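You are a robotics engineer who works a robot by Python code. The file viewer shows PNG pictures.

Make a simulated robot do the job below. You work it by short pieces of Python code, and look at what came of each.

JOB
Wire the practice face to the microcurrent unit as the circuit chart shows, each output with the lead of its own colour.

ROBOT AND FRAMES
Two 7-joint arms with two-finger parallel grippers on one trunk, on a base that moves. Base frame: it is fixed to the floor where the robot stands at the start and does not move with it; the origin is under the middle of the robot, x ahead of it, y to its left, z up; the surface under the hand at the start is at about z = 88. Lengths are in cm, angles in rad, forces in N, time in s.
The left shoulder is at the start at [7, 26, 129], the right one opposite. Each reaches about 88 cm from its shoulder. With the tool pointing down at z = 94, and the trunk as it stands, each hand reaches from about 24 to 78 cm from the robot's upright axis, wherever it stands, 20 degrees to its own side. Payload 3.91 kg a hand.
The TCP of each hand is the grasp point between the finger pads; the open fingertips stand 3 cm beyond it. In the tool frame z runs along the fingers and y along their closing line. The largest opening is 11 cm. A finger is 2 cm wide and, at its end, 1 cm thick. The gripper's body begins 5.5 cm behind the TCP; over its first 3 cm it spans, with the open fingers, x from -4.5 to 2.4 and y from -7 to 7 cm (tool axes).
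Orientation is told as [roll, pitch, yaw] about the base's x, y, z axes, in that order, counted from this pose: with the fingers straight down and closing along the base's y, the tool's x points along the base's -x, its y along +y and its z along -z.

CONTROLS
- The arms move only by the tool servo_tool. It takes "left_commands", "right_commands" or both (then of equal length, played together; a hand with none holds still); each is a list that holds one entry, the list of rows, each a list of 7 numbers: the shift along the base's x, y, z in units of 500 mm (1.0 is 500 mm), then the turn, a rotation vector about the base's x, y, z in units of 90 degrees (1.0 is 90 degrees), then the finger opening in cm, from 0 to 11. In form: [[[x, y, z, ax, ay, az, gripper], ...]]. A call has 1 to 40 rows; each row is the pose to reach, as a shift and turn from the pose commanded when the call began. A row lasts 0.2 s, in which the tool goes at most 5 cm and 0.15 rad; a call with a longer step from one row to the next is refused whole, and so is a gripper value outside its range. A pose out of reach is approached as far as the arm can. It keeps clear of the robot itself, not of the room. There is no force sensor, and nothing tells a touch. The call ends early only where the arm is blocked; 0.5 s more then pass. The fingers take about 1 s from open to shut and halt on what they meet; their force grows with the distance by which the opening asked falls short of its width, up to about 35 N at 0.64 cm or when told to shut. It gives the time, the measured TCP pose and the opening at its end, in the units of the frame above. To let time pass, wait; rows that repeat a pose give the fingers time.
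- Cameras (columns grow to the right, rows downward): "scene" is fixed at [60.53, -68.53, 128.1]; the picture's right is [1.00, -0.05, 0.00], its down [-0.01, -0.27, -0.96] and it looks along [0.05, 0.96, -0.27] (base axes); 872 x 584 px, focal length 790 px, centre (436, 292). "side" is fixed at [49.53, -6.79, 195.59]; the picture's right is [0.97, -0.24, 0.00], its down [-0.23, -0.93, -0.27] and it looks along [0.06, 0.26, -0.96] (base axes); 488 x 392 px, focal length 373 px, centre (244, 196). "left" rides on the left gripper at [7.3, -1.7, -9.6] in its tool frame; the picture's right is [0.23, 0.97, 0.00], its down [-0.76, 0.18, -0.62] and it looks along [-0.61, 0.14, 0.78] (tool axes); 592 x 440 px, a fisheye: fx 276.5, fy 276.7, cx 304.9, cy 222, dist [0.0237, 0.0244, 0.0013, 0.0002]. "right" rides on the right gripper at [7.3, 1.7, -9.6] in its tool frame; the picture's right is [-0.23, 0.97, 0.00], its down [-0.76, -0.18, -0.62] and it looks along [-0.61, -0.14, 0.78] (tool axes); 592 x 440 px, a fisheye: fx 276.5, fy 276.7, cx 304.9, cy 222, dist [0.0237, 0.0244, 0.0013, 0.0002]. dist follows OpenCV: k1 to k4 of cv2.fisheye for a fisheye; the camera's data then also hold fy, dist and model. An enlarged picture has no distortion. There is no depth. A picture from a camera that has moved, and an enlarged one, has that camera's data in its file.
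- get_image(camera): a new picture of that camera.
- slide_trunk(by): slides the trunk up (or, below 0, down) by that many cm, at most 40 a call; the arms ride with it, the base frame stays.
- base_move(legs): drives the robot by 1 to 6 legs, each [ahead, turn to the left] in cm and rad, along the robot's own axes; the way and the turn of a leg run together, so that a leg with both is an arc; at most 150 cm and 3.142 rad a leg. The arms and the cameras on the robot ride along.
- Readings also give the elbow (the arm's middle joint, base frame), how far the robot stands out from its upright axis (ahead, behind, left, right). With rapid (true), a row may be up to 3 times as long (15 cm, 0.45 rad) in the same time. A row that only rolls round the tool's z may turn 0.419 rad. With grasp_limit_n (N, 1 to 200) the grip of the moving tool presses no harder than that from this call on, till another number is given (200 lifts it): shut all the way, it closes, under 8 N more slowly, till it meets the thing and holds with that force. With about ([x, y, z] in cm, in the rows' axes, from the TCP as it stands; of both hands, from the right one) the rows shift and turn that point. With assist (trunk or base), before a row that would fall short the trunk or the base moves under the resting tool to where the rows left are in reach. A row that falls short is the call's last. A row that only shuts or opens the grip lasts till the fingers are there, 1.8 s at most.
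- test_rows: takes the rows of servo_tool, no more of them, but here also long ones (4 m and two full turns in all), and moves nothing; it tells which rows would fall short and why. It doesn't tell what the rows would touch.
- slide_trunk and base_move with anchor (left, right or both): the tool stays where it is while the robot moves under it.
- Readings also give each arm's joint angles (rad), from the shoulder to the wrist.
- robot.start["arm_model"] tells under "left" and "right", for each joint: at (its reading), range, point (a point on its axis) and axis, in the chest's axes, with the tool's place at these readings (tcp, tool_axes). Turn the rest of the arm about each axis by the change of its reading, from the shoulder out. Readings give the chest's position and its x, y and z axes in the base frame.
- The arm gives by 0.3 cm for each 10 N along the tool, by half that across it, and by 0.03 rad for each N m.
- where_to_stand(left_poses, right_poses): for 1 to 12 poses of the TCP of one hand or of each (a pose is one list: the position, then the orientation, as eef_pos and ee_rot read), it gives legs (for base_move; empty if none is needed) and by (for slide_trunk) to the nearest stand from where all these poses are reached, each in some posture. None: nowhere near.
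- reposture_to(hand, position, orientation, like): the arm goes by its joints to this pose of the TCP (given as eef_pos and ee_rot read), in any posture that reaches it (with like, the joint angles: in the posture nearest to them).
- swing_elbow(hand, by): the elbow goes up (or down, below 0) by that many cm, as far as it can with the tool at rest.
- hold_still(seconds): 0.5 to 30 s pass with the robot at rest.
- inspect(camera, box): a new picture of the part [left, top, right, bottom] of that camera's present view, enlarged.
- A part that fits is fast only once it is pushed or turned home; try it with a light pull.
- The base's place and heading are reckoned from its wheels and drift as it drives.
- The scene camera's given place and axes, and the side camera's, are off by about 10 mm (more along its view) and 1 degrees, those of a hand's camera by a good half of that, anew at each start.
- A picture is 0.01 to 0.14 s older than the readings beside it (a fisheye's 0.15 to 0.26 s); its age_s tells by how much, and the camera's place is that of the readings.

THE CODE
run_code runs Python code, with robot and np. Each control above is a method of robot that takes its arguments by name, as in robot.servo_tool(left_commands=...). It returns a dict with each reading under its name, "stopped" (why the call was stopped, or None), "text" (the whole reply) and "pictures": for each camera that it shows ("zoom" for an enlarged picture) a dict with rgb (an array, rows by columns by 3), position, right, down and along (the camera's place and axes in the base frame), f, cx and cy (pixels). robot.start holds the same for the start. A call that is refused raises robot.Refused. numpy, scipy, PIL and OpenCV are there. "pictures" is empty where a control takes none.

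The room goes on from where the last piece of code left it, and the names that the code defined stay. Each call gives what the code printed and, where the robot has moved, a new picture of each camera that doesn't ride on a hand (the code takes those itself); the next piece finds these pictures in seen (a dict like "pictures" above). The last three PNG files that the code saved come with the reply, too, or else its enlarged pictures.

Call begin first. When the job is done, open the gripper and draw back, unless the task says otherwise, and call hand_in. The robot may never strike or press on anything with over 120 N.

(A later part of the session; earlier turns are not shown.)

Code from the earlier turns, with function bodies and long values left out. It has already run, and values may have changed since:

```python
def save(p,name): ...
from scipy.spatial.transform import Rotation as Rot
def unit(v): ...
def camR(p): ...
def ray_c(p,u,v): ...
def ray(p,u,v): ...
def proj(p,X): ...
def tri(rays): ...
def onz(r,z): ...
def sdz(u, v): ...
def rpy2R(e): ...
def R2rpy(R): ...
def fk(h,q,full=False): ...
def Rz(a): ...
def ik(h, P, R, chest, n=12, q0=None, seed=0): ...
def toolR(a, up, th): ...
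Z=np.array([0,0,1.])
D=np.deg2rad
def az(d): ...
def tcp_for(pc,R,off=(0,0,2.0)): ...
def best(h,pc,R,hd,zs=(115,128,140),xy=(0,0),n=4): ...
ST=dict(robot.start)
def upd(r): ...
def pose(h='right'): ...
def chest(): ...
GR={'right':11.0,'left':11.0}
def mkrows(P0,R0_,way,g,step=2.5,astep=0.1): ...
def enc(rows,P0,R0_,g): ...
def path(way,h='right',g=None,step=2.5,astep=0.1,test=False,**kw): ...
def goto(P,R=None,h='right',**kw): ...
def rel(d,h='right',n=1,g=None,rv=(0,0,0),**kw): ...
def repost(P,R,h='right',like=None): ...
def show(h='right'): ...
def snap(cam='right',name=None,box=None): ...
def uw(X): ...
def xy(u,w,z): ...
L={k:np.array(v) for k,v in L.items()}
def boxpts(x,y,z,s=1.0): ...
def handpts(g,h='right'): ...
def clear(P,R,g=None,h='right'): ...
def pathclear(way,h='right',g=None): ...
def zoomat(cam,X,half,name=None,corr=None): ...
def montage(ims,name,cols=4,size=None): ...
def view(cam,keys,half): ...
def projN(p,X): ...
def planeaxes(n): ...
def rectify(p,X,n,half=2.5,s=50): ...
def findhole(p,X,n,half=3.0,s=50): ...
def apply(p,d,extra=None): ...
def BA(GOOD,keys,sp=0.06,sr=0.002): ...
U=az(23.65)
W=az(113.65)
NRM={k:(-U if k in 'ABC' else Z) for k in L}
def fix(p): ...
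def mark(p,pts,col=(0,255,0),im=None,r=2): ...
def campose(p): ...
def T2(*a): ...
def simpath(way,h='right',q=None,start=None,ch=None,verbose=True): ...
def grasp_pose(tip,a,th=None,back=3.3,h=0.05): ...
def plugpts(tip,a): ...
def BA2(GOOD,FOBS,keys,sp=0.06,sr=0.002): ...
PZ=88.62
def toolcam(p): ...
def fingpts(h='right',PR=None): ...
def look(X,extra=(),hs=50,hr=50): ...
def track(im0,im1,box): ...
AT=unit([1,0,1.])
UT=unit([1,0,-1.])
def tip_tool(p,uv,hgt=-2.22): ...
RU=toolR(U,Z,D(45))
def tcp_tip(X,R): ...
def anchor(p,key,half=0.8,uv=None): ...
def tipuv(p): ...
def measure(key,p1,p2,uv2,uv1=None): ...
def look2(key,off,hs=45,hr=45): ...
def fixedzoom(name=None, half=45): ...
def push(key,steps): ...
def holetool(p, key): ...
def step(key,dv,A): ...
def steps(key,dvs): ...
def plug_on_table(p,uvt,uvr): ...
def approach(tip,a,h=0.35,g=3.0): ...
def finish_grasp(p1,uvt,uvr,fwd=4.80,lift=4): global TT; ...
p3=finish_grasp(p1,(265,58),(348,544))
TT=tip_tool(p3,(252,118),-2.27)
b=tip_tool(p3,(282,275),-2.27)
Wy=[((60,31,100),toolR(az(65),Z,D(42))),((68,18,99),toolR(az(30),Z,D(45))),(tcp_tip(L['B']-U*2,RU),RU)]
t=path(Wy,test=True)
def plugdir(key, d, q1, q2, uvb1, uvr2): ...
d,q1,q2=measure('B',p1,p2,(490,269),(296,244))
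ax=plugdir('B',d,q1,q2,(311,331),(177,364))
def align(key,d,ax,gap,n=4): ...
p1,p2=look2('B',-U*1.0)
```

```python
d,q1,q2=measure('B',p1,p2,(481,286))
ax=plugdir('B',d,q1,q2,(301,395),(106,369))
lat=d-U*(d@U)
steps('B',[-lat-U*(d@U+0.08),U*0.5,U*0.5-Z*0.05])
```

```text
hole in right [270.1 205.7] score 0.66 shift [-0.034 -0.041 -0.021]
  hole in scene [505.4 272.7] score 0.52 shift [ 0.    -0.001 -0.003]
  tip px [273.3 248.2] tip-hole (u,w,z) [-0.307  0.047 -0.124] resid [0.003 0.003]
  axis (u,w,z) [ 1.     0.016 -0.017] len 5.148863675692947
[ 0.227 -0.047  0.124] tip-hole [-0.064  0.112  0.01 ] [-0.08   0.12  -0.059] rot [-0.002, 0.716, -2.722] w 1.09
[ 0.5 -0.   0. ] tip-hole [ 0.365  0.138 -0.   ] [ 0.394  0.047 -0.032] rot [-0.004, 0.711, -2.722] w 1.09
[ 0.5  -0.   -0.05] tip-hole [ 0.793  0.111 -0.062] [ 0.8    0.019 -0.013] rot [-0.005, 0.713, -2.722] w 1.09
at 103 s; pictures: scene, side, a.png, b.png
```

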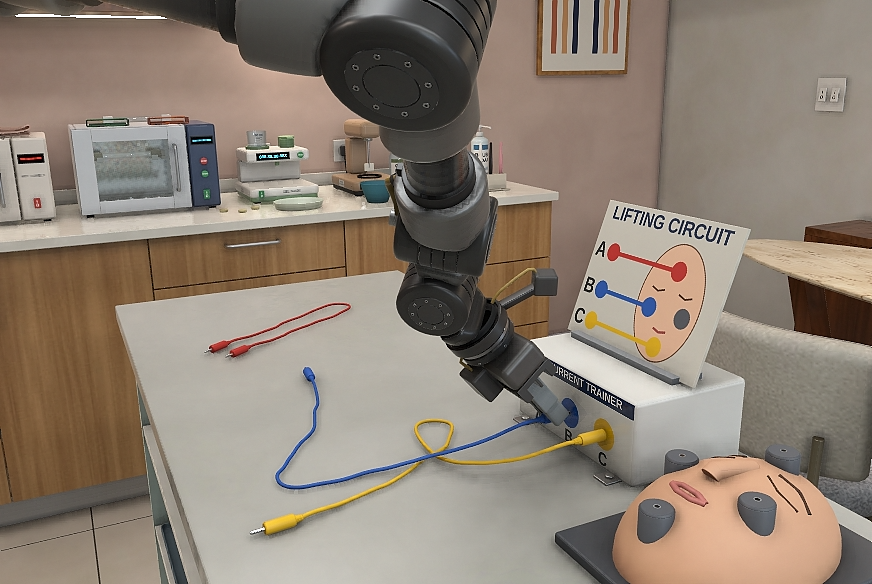

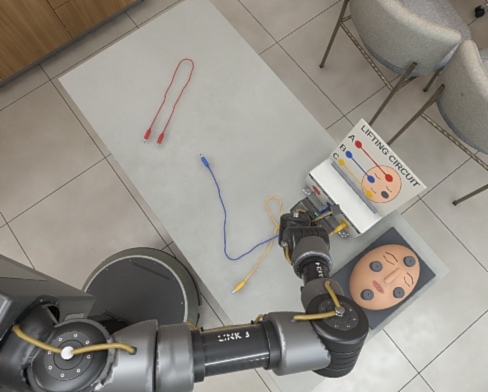

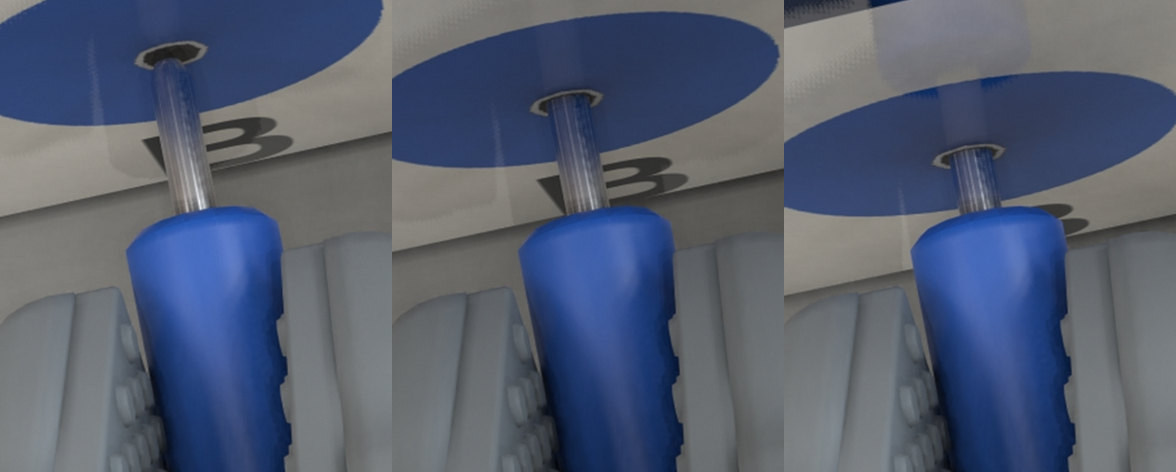

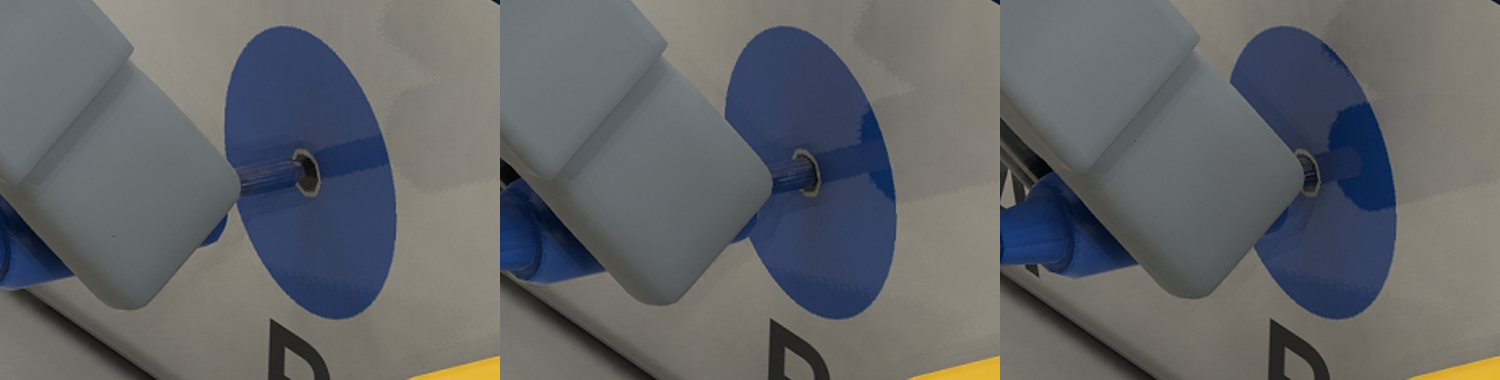

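```python
steps('B',[U*0.35-Z*0.04,U*0.3-Z*0.04,U*0.25-Z*0.04])
```

```text
[ 0.35 -0.   -0.04] tip-hole [ 0.892  0.081 -0.15 ] [ 1.079 -0.034  0.028] rot [-0.004, 0.711, -2.722] w 1.09
[ 0.3   0.   -0.04] tip-hole [ 1.372  0.128 -0.1  ] [ 1.406  0.063 -0.152] rot [-0.004, 0.711, -2.722] w 1.09
[ 0.25 -0.   -0.04] tip-hole [ 1.521  0.169 -0.14 ] [ 1.385  0.029 -0.043] rot [-0.002, 0.711, -2.722] w 1.09
at 107 s; pictures: scene, side, a.png, b.png
```

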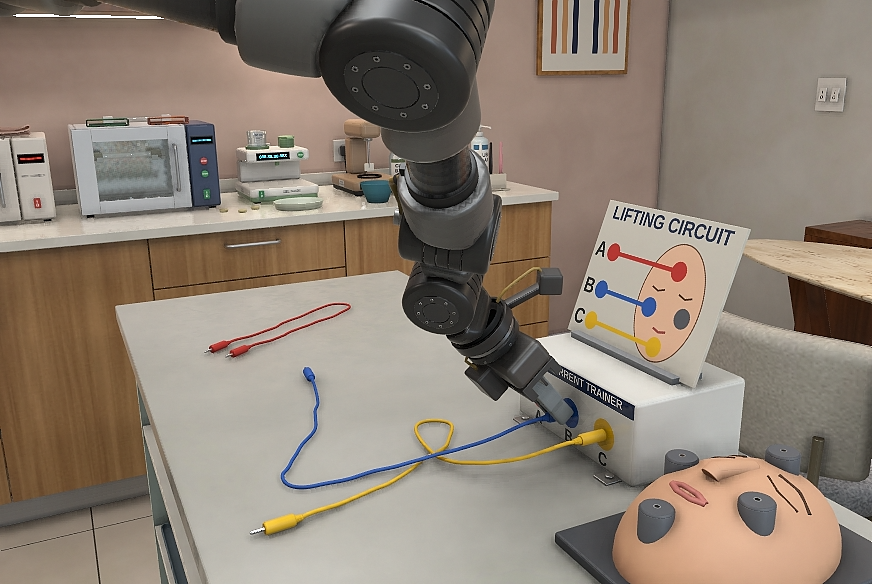

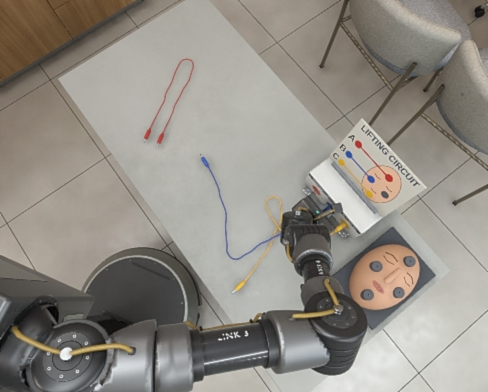

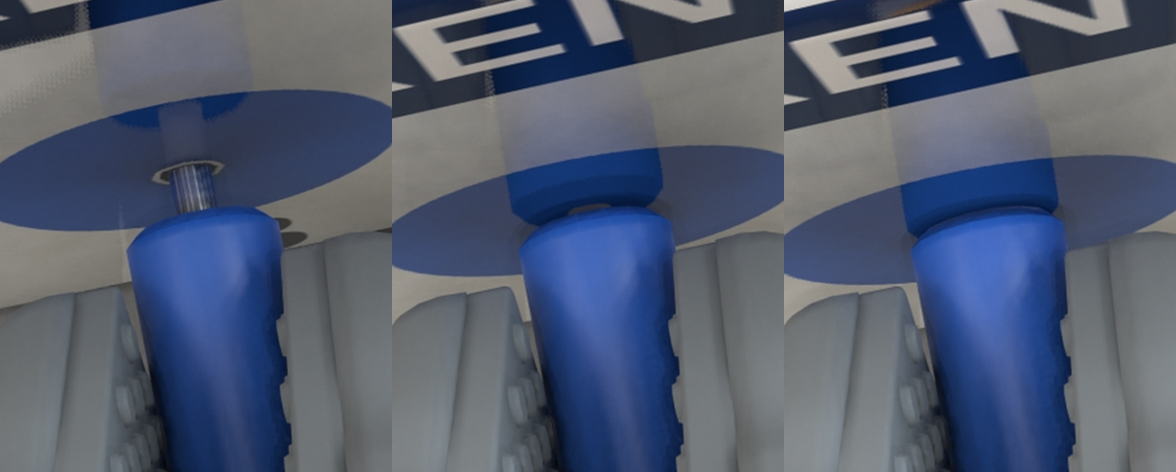

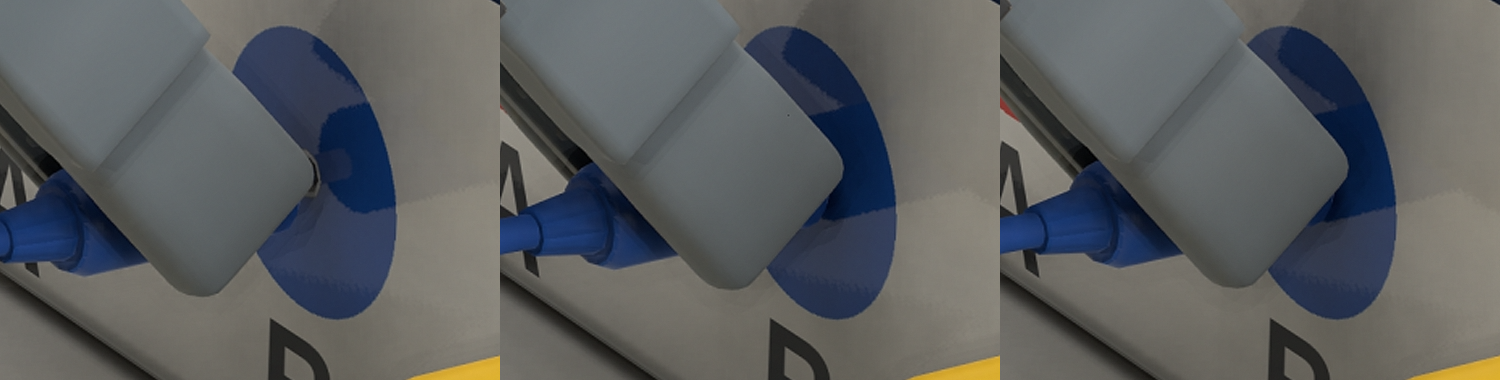

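```python
steps('B',[U*0.12,-U*0.52+Z*0.13,-U*0.15])
rel(U*0.15,n=2); rel([0,0,0],g=3.0,n=2); P,R=pose()
rel(-R[:,2]*3+Z*1,n=4); rel(-U*2+Z*3,n=3); show()
p2=zoomat('scene',L['B']-U*1.5-W*2,60,'c.png')
```

```text
[ 0.12 -0.    0.  ] tip-hole [ 1.377  0.103 -0.102] [ 1.387  0.029 -0.051] rot [-0.001, 0.707, -2.722] w 1.09
[-0.52 -0.    0.13] tip-hole [ 1.303  0.022 -0.146] [ 1.391  0.029 -0.035] rot [-0.002, 0.717, -2.723] w 1.09
[-0.15 -0.   -0.  ] tip-hole [ 1.515  0.209 -0.169] [ 1.387  0.038 -0.035] rot [-0.002, 0.719, -2.722] w 1.09
right [ 72.4    9.65 100.85] [-0.001  0.716 -2.722] w 3.0 q [ 1.271  1.237 -1.923  1.862 -0.489 -0.86  -0.759] el [61.51, -18.3, 135.43] chest [-0.06, -0.01, 140.62] t 114.5
at 115 s; pictures: scene, side, a.png, b.png, c.png
```

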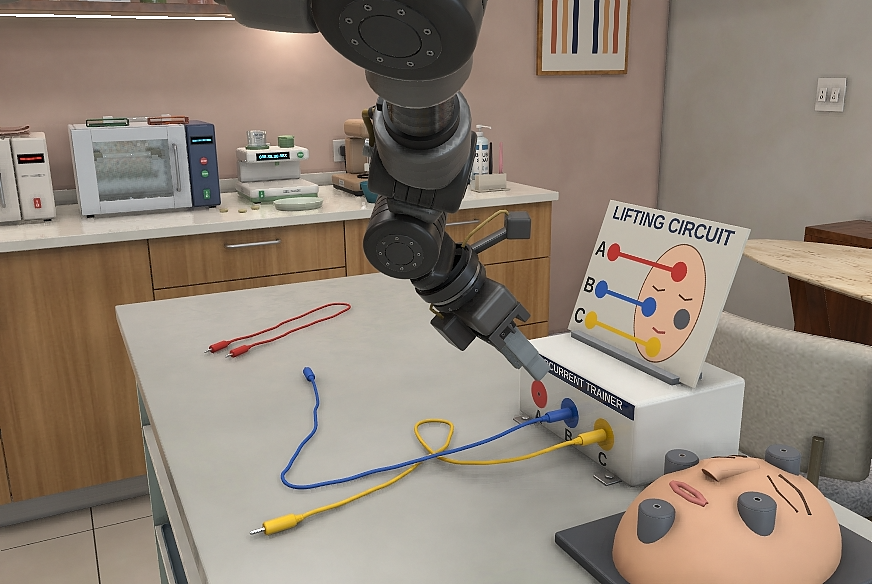

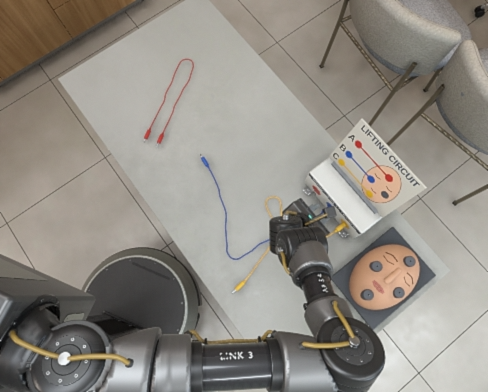

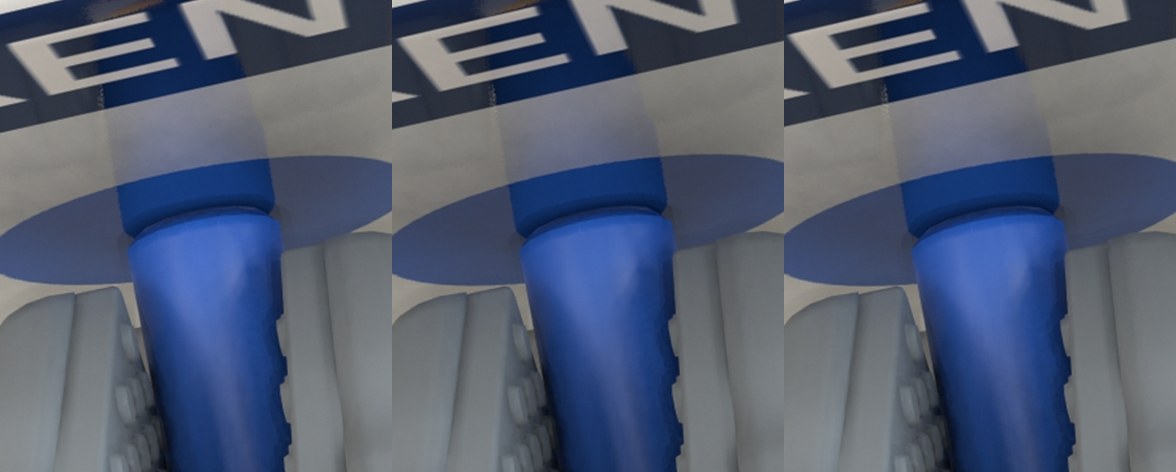

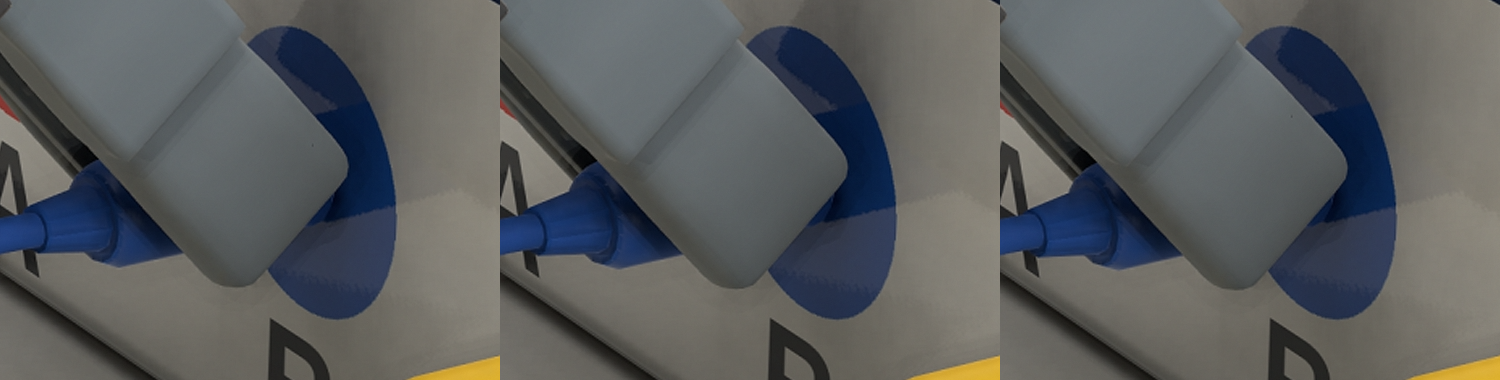

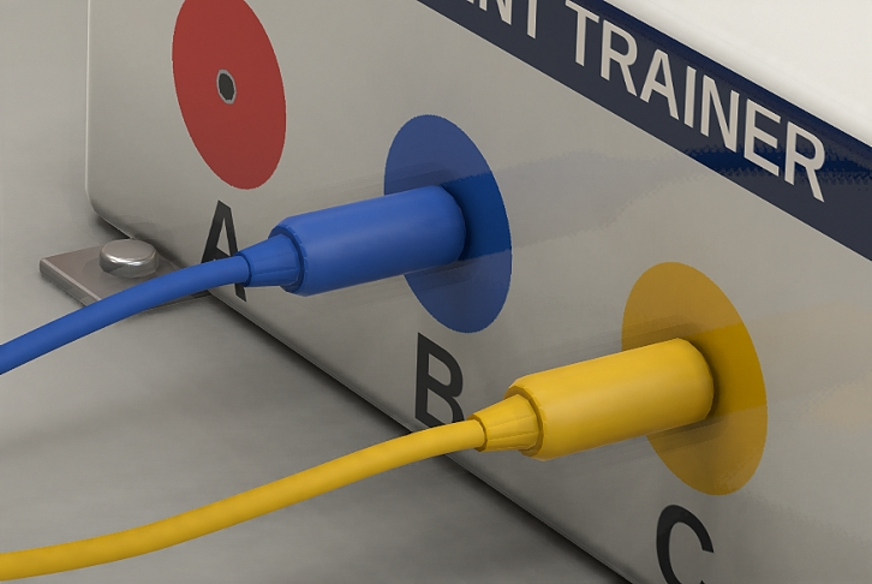

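```python
def RV(azdeg,th=0): return toolR(az(azdeg),Z,D(th))
Wy=[((60,22,102),RV(0,20)),((47,35,97),RV(-70)),((47,35,91.2),RV(-70)),((47,35,97),RV(-70)),((44,25,97),RV(-20)),((44,12,95),RV(35)),((44,12,91.2),RV(35))]
simpath(Wy,verbose=True); print(path(Wy,test=True))
for pc,azd in [((44,12,88.6),215),((44,12,88.6),235),((42,24,88.6),234),((42,24,88.6),260),((45,30,88.6),270),((60,32,88.6),-30),((55,40,88.6),-30),((55,40,88.6),0)]:
    R=RV(azd,45); o=ik('right',tcp_for(pc,R),R,chest(),n=6); print(pc,azd,o[:1])
```

```text
0 [ 69.3    12.738 101.137] 0.45 [ 0.987  1.119 -1.385  1.853 -1.017 -0.914 -0.444] [ 61.288 -15.373 130.462]
1 [ 66.2    15.825 101.425] 0.26 [ 1.315  0.956 -1.763  1.834 -1.202 -0.777  0.012] [ 62.483  -7.639 133.878]
2 [ 63.1    18.913 101.713] 0.21 [ 1.466  0.795 -1.948  1.796 -1.256 -0.598  0.296] [ 61.975  -1.221 136.481]
3 [ 60.  22. 102.] 0.2 [ 1.535  0.66  -2.023  1.736 -1.265 -0.418  0.476] [ 60.623   3.787 138.122]
4 [ 57.833  24.167 101.167] 0.21 [ 1.529  0.576 -2.031  1.668 -1.258 -0.329  0.697] [ 59.374   6.677 137.84 ]
5 [ 55.667  26.333 100.333] 0.22 [ 1.513  0.506 -2.022  1.595 -1.246 -0.25   0.897] [ 58.118   8.999 137.265]
6 [53.5 28.5 99.5] 0.23 [ 1.489  0.447 -2.     1.521 -1.232 -0.183  1.084] [ 56.898  10.867 136.451]
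7 [51.333 30.667 98.667] 0.25 [ 1.46   0.397 -1.968  1.448 -1.215 -0.131  1.263] [ 55.726  12.365 135.429]
8 [49.167 32.833 97.833] 0.27 [ 1.424  0.354 -1.925  1.379 -1.198 -0.098  1.437] [ 54.598  13.554 134.21 ]
9 [47. 35. 97.] 0.29 [ 1.382  0.316 -1.87   1.314 -1.181 -0.085  1.606] [ 53.489  14.481 132.782]
10 [47.  35.  94.1] 0.29 [ 1.304  0.302 -1.825  1.23  -1.173 -0.131  1.532] [ 52.705  14.367 130.098]
11 [47.  35.  91.2] 0.3 [ 1.224  0.283 -1.768  1.132 -1.164 -0.179  1.444] [ 51.664  14.209 127.408]
12 [47.  35.  94.1] 0.29 [ 1.304  0.302 -1.825  1.23  -1.173 -0.131  1.532] [ 52.705  14.367 130.098]
13 [47. 35. 97.] 0.29 [ 1.382  0.316 -1.87   1.314 -1.181 -0.085  1.606] [ 53.489  14.481 132.782]
14 [46.25 32.5  97.  ] 0.3 [ 1.388  0.37  -1.888  1.451 -1.171 -0.125  1.462] [ 54.823  12.905 133.046]
15 [45.5 30.  97. ] 0.3 [ 1.389  0.419 -1.902  1.573 -1.166 -0.166  1.309] [ 55.934  11.404 133.175]
16 [44.75 27.5  97.  ] 0.3 [ 1.388  0.464 -1.914  1.685 -1.165 -0.21   1.149] [ 56.871   9.964 133.191]
17 [44. 25. 97.] 0.3 [ 1.383  0.506 -1.925  1.788 -1.167 -0.254  0.985] [ 57.666   8.577 133.112]
18 [44.   21.75 96.5 ] 0.3 [ 1.356  0.573 -1.926  1.882 -1.17  -0.313  0.763] [ 58.752   6.146 132.443]
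19 [44.  18.5 96. ] 0.29 [ 1.322  0.642 -1.923  1.966 -1.175 -0.372  0.53 ] [ 59.656   3.569 131.692]
20 [44.   15.25 95.5 ] 0.29 [ 1.281  0.712 -1.915  2.041 -1.179 -0.432  0.286] [ 60.372   0.805 130.886]
21 [44. 12. 95.] 0.28 [ 1.231  0.786 -1.901  2.106 -1.182 -0.492  0.028] [ 60.884  -2.191 130.057]
22 [44.  12.  91.2] 0.32 [ 1.091  0.782 -1.819  1.996 -1.148 -0.545 -0.096] [ 59.886  -3.323 126.573]
every row is in reach
(44, 12, 88.6) 215 [(np.float64(0.15967914134726646), array([ 1.16 ,  0.513, -1.994,  1.166, -1.306,  0.561,  2.494]), array([ 56.345,   6.185, 125.734]))]
(44, 12, 88.6) 235 [(np.float64(0.12157822500763449), array([ 1.223,  0.346, -2.18 ,  1.138, -1.345,  0.552,  2.29 ]), array([ 53.298,  11.691, 126.526]))]
(42, 24, 88.6) 234 []
(42, 24, 88.6) 260 [(np.float64(0.0), array([ 0.891, -0.306,  2.566,  0.058, -1.277,  1.873,  1.784]), array([ 32.902,  17.924, 115.586]))]
(45, 30, 88.6) 270 []
(60, 32, 88.6) -30 [(np.float64(0.47921908722293693), array([ 0.895,  0.083, -0.956,  0.561, -0.908, -1.528, -0.237]), array([ 43.604,  15.016, 118.308]))]
(55, 40, 88.6) -30 []
(55, 40, 88.6) 0 [(np.float64(0.5212203155154906), array([ 0.733,  0.123, -1.192,  0.965,  0.242, -1.486, -1.484]), array([ 41.898,  10.688, 113.198]))]
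at 115 s; pictures: scene, side
```

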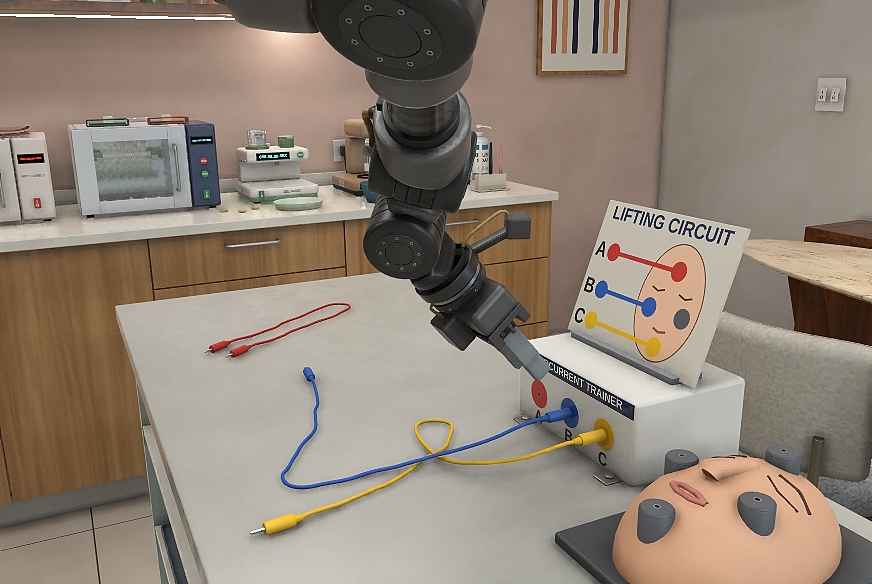

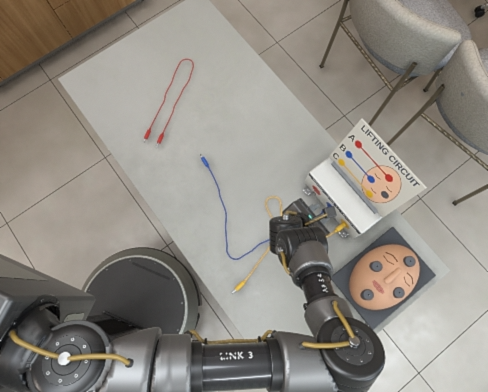

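```python
for pc,azd in [(xy(43,-46,88.6),260),(xy(43,-46,88.6),235),(xy(46,-8,88.6),220),(xy(50,-8,88.6),235),(xy(52,-5,88.6),270)]:
    R=RV(azd,45); o=ik('right',tcp_for(pc,R),R,chest(),n=6); print(pc,azd,o[:1])
path([((60,22,102),RV(0,20)),((47.5,35,96),RV(-70))],g=3.5); upd(robot.hold_still(seconds=0.5)); show()
p1=zoomat('right',[47,35.5,88.6],70,'a.png')
```

```text
[ 57.841 -24.887  88.6  ] 260 [(np.float64(0.36673746994442835), array([1.005, 0.096, 2.099, 1.623, 0.709, 0.09 , 2.635]), array([ 48.234,  11.719, 119.246]))]
[ 57.841 -24.887  88.6  ] 235 [(np.float64(0.19132520216706528), array([1.16 , 0.398, 2.344, 1.412, 0.678, 0.466, 2.811]), array([ 56.448,   5.28 , 125.035]))]
[45.346 11.125 88.6  ] 220 [(np.float64(0.14672584781610265), array([ 1.187,  0.484, -2.07 ,  1.133, -1.319,  0.581,  2.399]), array([ 55.992,   7.277, 126.201]))]
[49.01  12.729 88.6  ] 235 [(np.float64(0.09141188202636319), array([ 1.229,  0.266, -2.343,  0.865, -1.375,  0.728,  2.062]), array([ 51.496,  13.658, 126.153]))]
[49.638 16.28  88.6  ] 270 [(np.float64(0.0), array([ 1.367, -0.332,  2.566,  1.184,  0.387,  0.927,  2.979]), array([ 36.914,  25.164, 130.723]))]
right [47.34 34.98 96.04] [-0.003  0.005  1.923] w 3.5 q [ 1.328  0.321 -1.796  1.269 -1.22  -0.133  1.545] el [53.3, 14.1, 130.74] chest [-0.07, 0.02, 140.66] t 120.3
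at 120 s; pictures: scene, side, a.png
```

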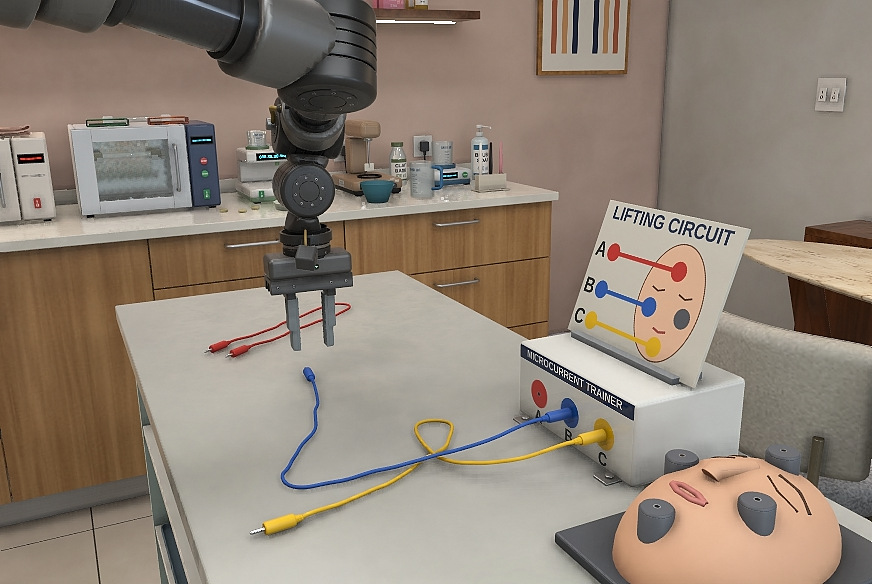

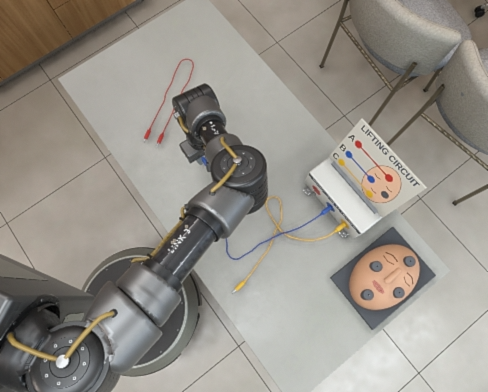

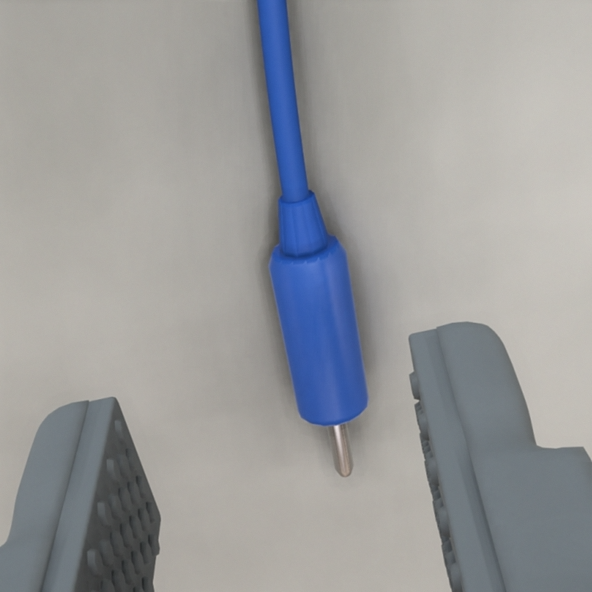

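```python
tip,a=plug_on_table(p1,(346,475),(296,200))
qy=[1.07,0.869,-1.874,1.403,-1.25,0.473,2.548]
for u,w in [(43,-46),(46,-38),(44,-30),(44,-10),(50,-5),(56,-45)]:
    s=''
    for azd in (165,180,195,210,225,240,270,300,330):
        R=RV(azd,45); o=ik('right',tcp_for(xy(u,w,88.6),R),R,chest(),n=1,q0=qy)
        s+=' %d:%s'%(azd,'%.2f(%.1f)'%(o[0][0],o[0][1][6]) if o and o[0][1][2]<0.5 else '-')
    print(u,w,s)
```

```text
tip [45.757 38.451 88.62 ] len 5.123665931279118 az 108.03218161411574
43 -46  165:0.35(2.2) 180:0.27(2.0) 195:0.20(1.8) 210:0.15(1.7) 225:0.13(1.7) 240:0.12(1.7) 270:0.09(1.6) 300:0.04(1.5) 330:0.53(0.3)
46 -38  165:0.28(2.3) 180:0.23(2.2) 195:0.18(2.0) 210:0.14(1.9) 225:0.11(1.8) 240:0.10(1.8) 270:0.06(1.7) 300:0.01(1.7) 330:-
44 -30  165:0.31(2.6) 180:0.26(2.5) 195:0.21(2.3) 210:0.17(2.2) 225:0.14(2.1) 240:0.11(2.0) 270:0.07(2.0) 300:0.02(2.0) 330:-
44 -10  165:- 180:0.12(2.9) 195:0.21(2.7) 210:0.18(2.6) 225:0.15(2.4) 240:0.12(2.3) 270:0.08(2.1) 300:0.04(2.0) 330:-
50 -5  165:0.05(3.0) 180:0.17(2.8) 195:0.16(2.6) 210:0.14(2.4) 225:0.14(2.2) 240:0.10(2.0) 270:0.01(1.8) 300:0.00(1.7) 330:0.00(1.7)
56 -45  165:- 180:- 195:- 210:- 225:- 240:- 270:0.08(1.2) 300:0.12(1.0) 330:0.63(0.2)
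at 120 s; pictures: none, as the robot has not moved
```

```python
def vgrasp(tip,a,rev=True,g=3.0):
    azd=np.degrees(np.arctan2(a[1],a[0]))+(180 if rev else 0); R=RV(azd); c=tip-a*2.9; c[2]=91.15
    Wy=[(c+Z*2.5,R),(c,R)]; t=path(Wy,test=True); assert 'every row' in t,t
    goto(*Wy[0],g=g); goto(*Wy[1],step=0.8); rel([0,0,0],g=1.8,n=2); rel([0,0,0],g=0,n=3); show()
    rel([0,0,3],n=3); return zoomat('right',c,70,'a.png')
vgrasp(tip,a)
Wy=[((47,32,101),RV(-60)),(xy(52,-8,104),RV(-20)),(xy(52,-30,102),RV(15)),(xy(46,-43,96),RV(25)),(xy(44,-44,93),RV(25))]
print(pathclear(Wy,g=1.1)); t=path(Wy,test=True); print(t)
if 'every row' in t and ST['right_gripper_width']>0.8: path(Wy); show()
```

```text
right [46.61 35.68 91.21] [ 0.005 -0.002  1.891] w 1.09 q [ 1.246  0.258 -1.815  1.114 -1.14  -0.138  1.489] el [51.3, 14.96, 128.22] chest [-0.07, 0.01, 140.66] t 124.1
{'fing': (2.0, 'table'), 'body': (10.5, 'table'), 'cam': (10.4, 'face')}
every row is in reach
right [ 57.84 -22.57  93.07] [ 0.    -0.004 -2.709] w 1.09 q [ 1.185  1.702 -2.246  1.888 -0.529 -0.227 -1.019] el [54.16, -34.02, 139.85] chest [-0.06, -0.02, 140.65] t 132.2
at 132 s; pictures: scene, side, a.png
```

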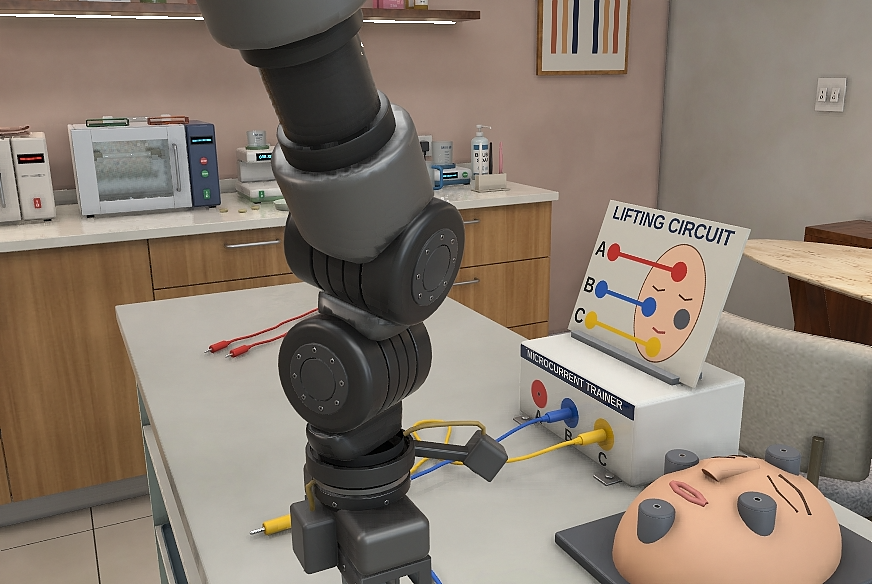

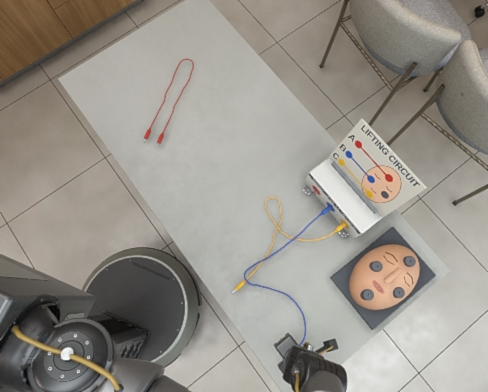

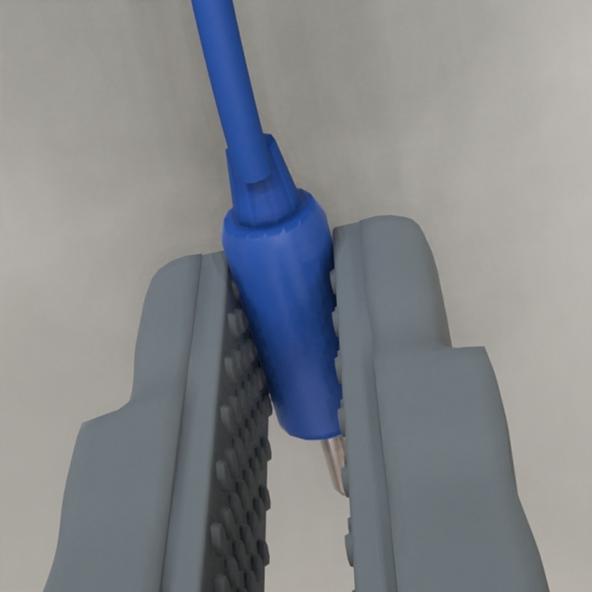

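```python
def vplace(z=91.17):
    P,R=pose(); rel([0,0,z-P[2]],n=4); rel([0,0,0],g=1.6,n=2); rel([0,0,0],g=3.5,n=3); rel([0,0,5],n=4); show()
vplace()
p1=snap('right','a.png')
```

```text
right [ 57.95 -22.75  96.11] [-0.001  0.005 -2.7  ] w 3.5 q [ 1.173  1.78  -2.126  1.951 -0.639 -0.229 -1.033] el [52.18, -35.85, 141.46] chest [-0.11, -0.1, 140.92] t 137.7
at 138 s; pictures: scene, side, a.png
```

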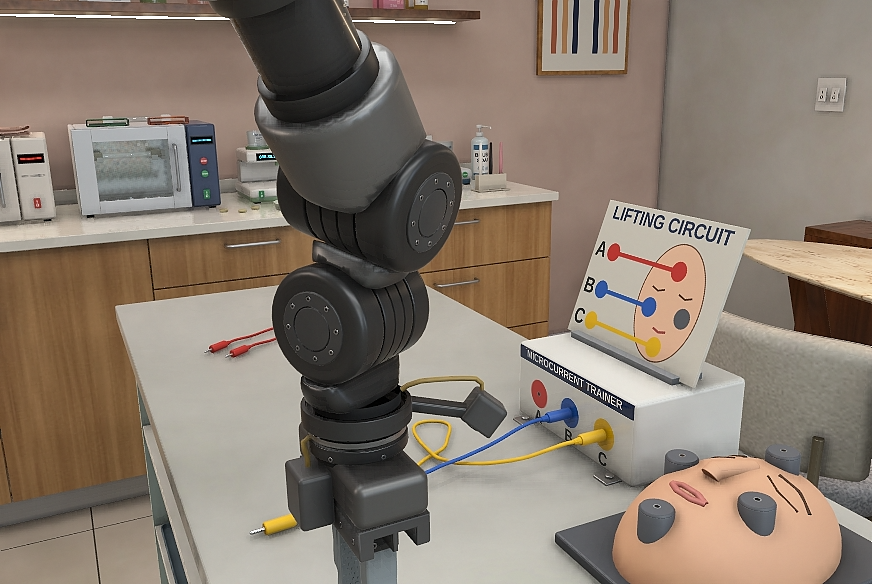

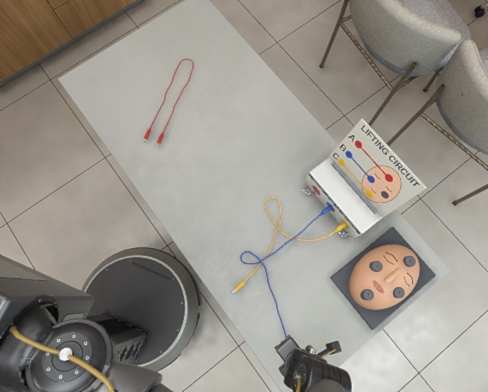

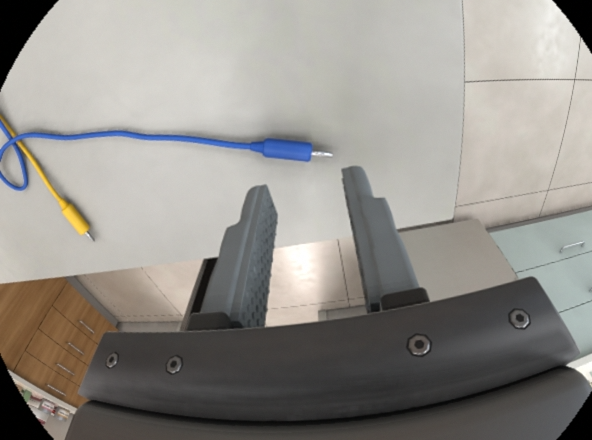

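```python
tipb,ab=plug_on_table(p1,(333,154),(252,147)); print(uw(tipb))
Wy=[(xy(52,-30,104),RV(25)),(xy(54,0,104),RV(40)),((35,48,97),RV(54))]
t=path(Wy,test=True); print(t)
if 'every row' in t:
    path(Wy); upd(robot.hold_still(seconds=0.5)); show(); p1=zoomat('right',[35,47.5,88.6],90,'a.png')
```

```text
tip [ 58.322 -24.316  88.62 ] len 5.12485931591022 az -83.8961919008836
[ 43.669 -45.669  88.62 ]
every row is in reach
right [34.86 48.11 97.07] [ 0.   0.  -2.2] w 3.5 q [ 1.377 -0.241 -2.04   0.653 -1.155  0.208 -0.581] el [36.18, 25.72, 132.22] chest [-0.02, 0.05, 140.51] t 146.8
at 147 s; pictures: scene, side, a.png
```

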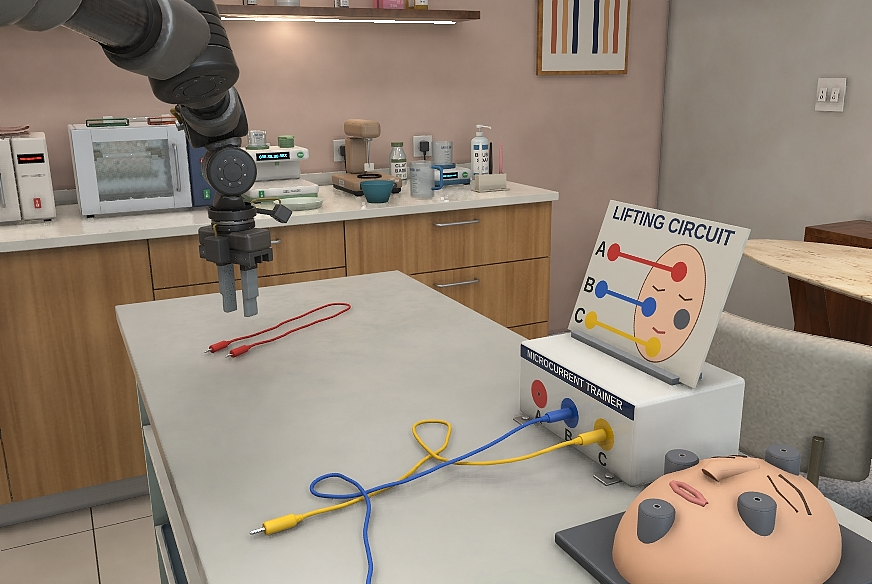

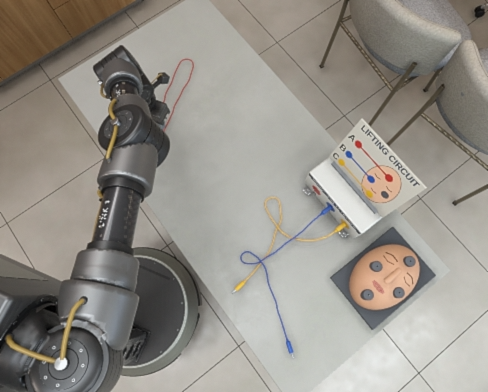

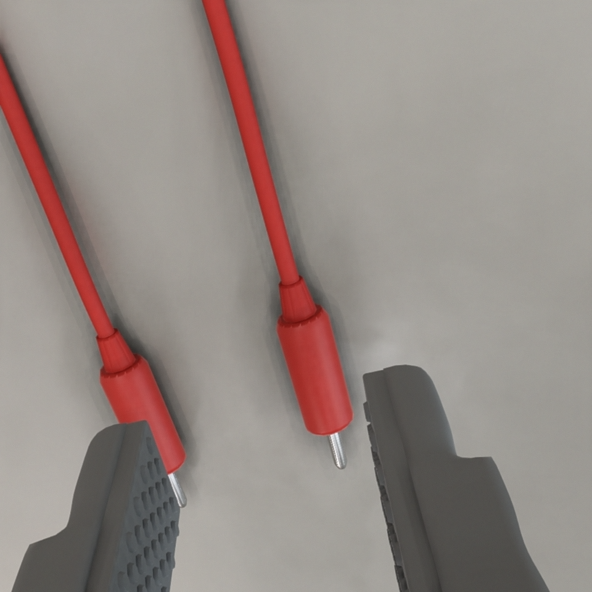

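```python
tip,a=plug_on_table(p1,(341,468),(291,283)); tipr1,ar1=plug_on_table(p1,(183,506),(107,335))
c=tip-a*2.9; azd=np.degrees(np.arctan2(a[1],a[0]))
W0=[((36,46,97),RV(-36)),((c[0],c[1],96),RV(azd))]
W1=[((c[0],c[1],91.2),RV(azd)),((c[0],c[1],95),RV(azd)),((41,32,96),RV(-80)),((49,21,95),RV(-30)),((62,22,93),RV(10)),((66,23,92.5),RV(15))]
print(path(W0+W1,test=True)); print(simpath(W0+W1,verbose=False))
for pc in [(66,23,88.6),(62,22,88.6)]:
    s=''
    for azd_ in (-60,-40,-20,0,20,40):
        R=RV(azd_,45); o=ik('right',tcp_for(pc,R),R,chest(),n=1,q0=[1.15,1.127,-1.969,1.644,-0.267,-0.782,-0.853])
        s+=' %d:%s'%(azd_,'%.2f(%.1f)'%(o[0][0],o[0][1][6]) if o else '-')
    print(pc,s)
```

```text
tip [33.017 44.005 88.62 ] len 5.1241823545084815 az -123.26171122745725
tip [29.362 46.375 88.62 ] len 5.14164168525646 az -122.92993927304045
Traceback (most recent call last):
  File "code51", line 6, in <module>
    print(path(W0+W1,test=True)); print(simpath(W0+W1,verbose=False))
          ~~~~^^^^^^^^^^^^^^^^^
  File "code9", line 18, in path
    return robot.test_rows(**{h+'_commands':[enc(rows,P0,Ra,GR[h])]})['text']
           ~~~~~~~~~~~~~~~^^^^^^^^^^^^^^^^^^^^^^^^^^^^^^^^^^^^^^^^^^^
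Refused: the rows must be a list of 1 to 40 entries
at 147 s; pictures: none, as the robot has not moved
```

```python
def tst(way,h='right'):
    P0,Ra=pose(h)
    for s,a_ in ((4,.14),(6,.22),(9,.35),(15,.6)):
        rows=mkrows(P0,Ra,way,GR[h],s,a_)
        if len(rows)<=40: break
    rr=enc(rows,P0,Ra,GR[h])
    return robot.test_rows(**{h+'_commands':[rr]})['text']+' (%d rows)'%len(rr)
print(tst(W0+W1)); print(simpath(W0+W1,verbose=False))
for pc in [(66,23,88.6),(62,22,88.6)]:
    s=''
    for azd_ in (-60,-40,-20,0,20,40):
        R=RV(azd_,45); o=ik('right',tcp_for(pc,R),R,chest(),n=1,q0=[1.15,1.127,-1.969,1.644,-0.267,-0.782,-0.853])
        s+=' %d:%s'%(azd_,'%.2f(%.1f)'%(o[0][0],o[0][1][6]) if o else '-')
    print(pc,s)
```

```text
every row is in reach (30 rows)
fail at 22 [47.   23.75 95.25]
None
(66, 23, 88.6)  -60:0.34(-0.3) -40:0.34(-0.2) -20:0.38(-0.6) 0:0.61(-0.6) 20:0.83(-1.1) 40:0.91(-1.6)
(62, 22, 88.6)  -60:0.27(0.2) -40:0.14(-0.7) -20:0.26(-0.8) 0:0.47(-0.7) 20:0.72(-1.0) 40:0.80(-1.6)
at 147 s; pictures: scene, side
```

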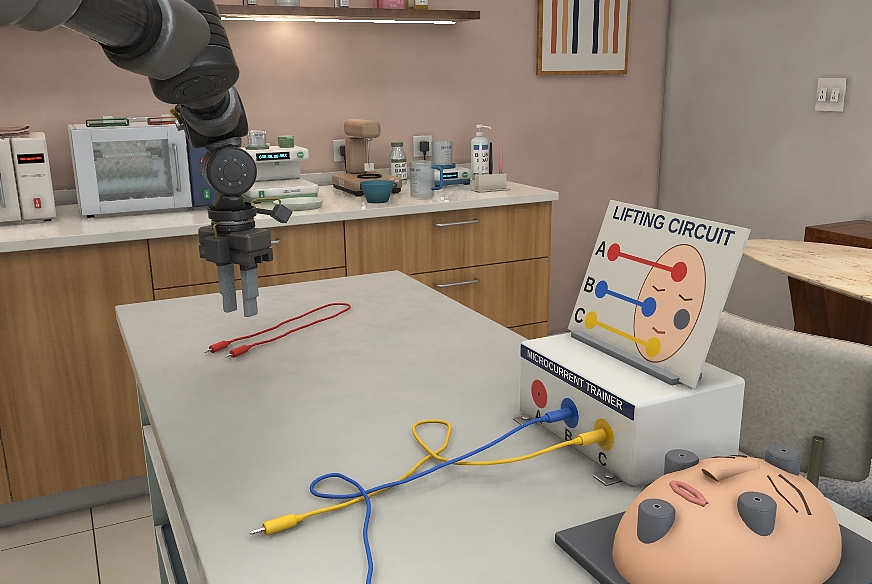

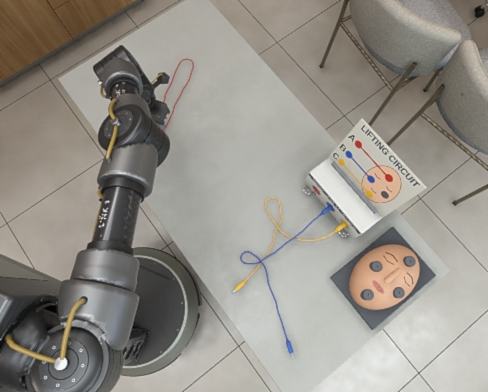

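```python
path(W0); show()
vgrasp(tip,a,rev=False)
W2=[((41,32,96),RV(-80)),((48,22,95),RV(-35)),((58,21,93),RV(-5)),((64,22,92.2),RV(0))]
print(pathclear(W2,g=1.1)); t=tst(W2); print(t)
if 'every row' in t and ST['right_gripper_width']>0.8: path(W2); show()
```

```text
right [34.71 46.48 96.11] [-0.004 -0.001  0.986] w 3.5 q [ 1.157 -0.168 -1.239  0.565 -1.407 -0.548  2.15 ] el [37.87, 23.44, 126.5] chest [-0.01, 0.04, 140.51] t 154.0
right [34.82 46.44 91.11] [0.006 0.003 0.99 ] w 1.1 q [ 1.133 -0.267 -1.391  0.274 -1.218 -0.375  1.962] el [34.02, 24.21, 125.95] chest [0.09, 0.08, 140.57] t 158.1
{'fing': (1.2, 'table'), 'body': (7.8, 'unit'), 'cam': (4.9, 'unit')}
every row is in reach (18 rows)
right [63.82 21.82 92.23] [0.001 0.001 3.141] w 1.1 q [ 1.344  0.663 -2.014  1.227 -0.963  0.016 -0.014] el [59.86, 3.07, 132.11] chest [0.05, 0.01, 140.59] t 165.2
at 165 s; pictures: scene, side, a.png
```

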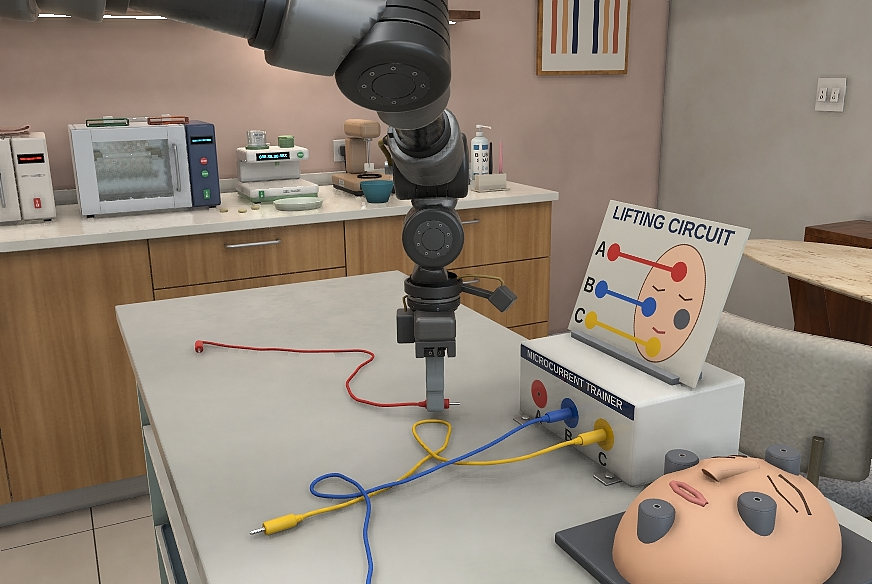

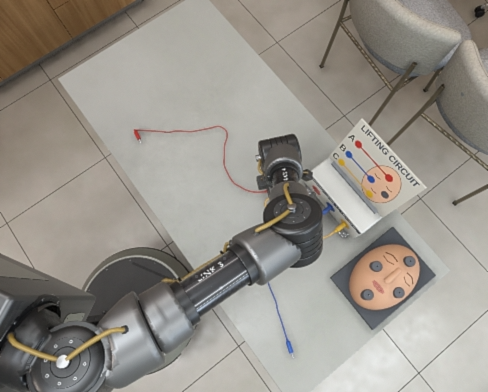

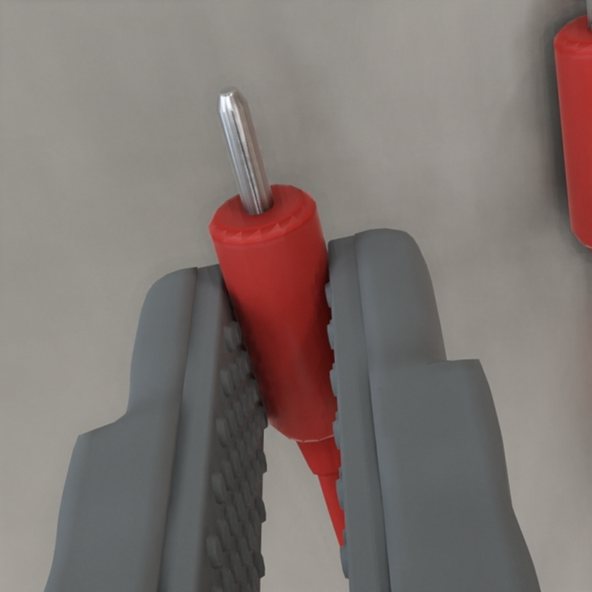

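```python
vplace()
goto((62,22,97),RV(0,45)); upd(robot.hold_still(seconds=0.5)); show()
p1=zoomat('right',[64,22,88.6],90,'a.png')
p2=snap('scene','b.png',[160,310,280,390])
```

```text
right [63.93 22.03 96.15] [-0.001  0.001  3.139] w 3.48 q [ 1.414  0.705 -1.984  1.312 -1.042  0.007  0.014] el [61.13, 1.81, 134.71] chest [0.01, -0.0, 140.59] t 170.2
right [61.93 22.13 96.87] [ 0.011  0.787 -3.128] w 3.48 q [ 1.384  0.424 -2.208  1.588 -1.407 -0.813  0.803] el [56.32, 10.82, 132.43] chest [0.01, 0.1, 140.83] t 172.8
at 173 s; pictures: scene, side, a.png, b.png
```

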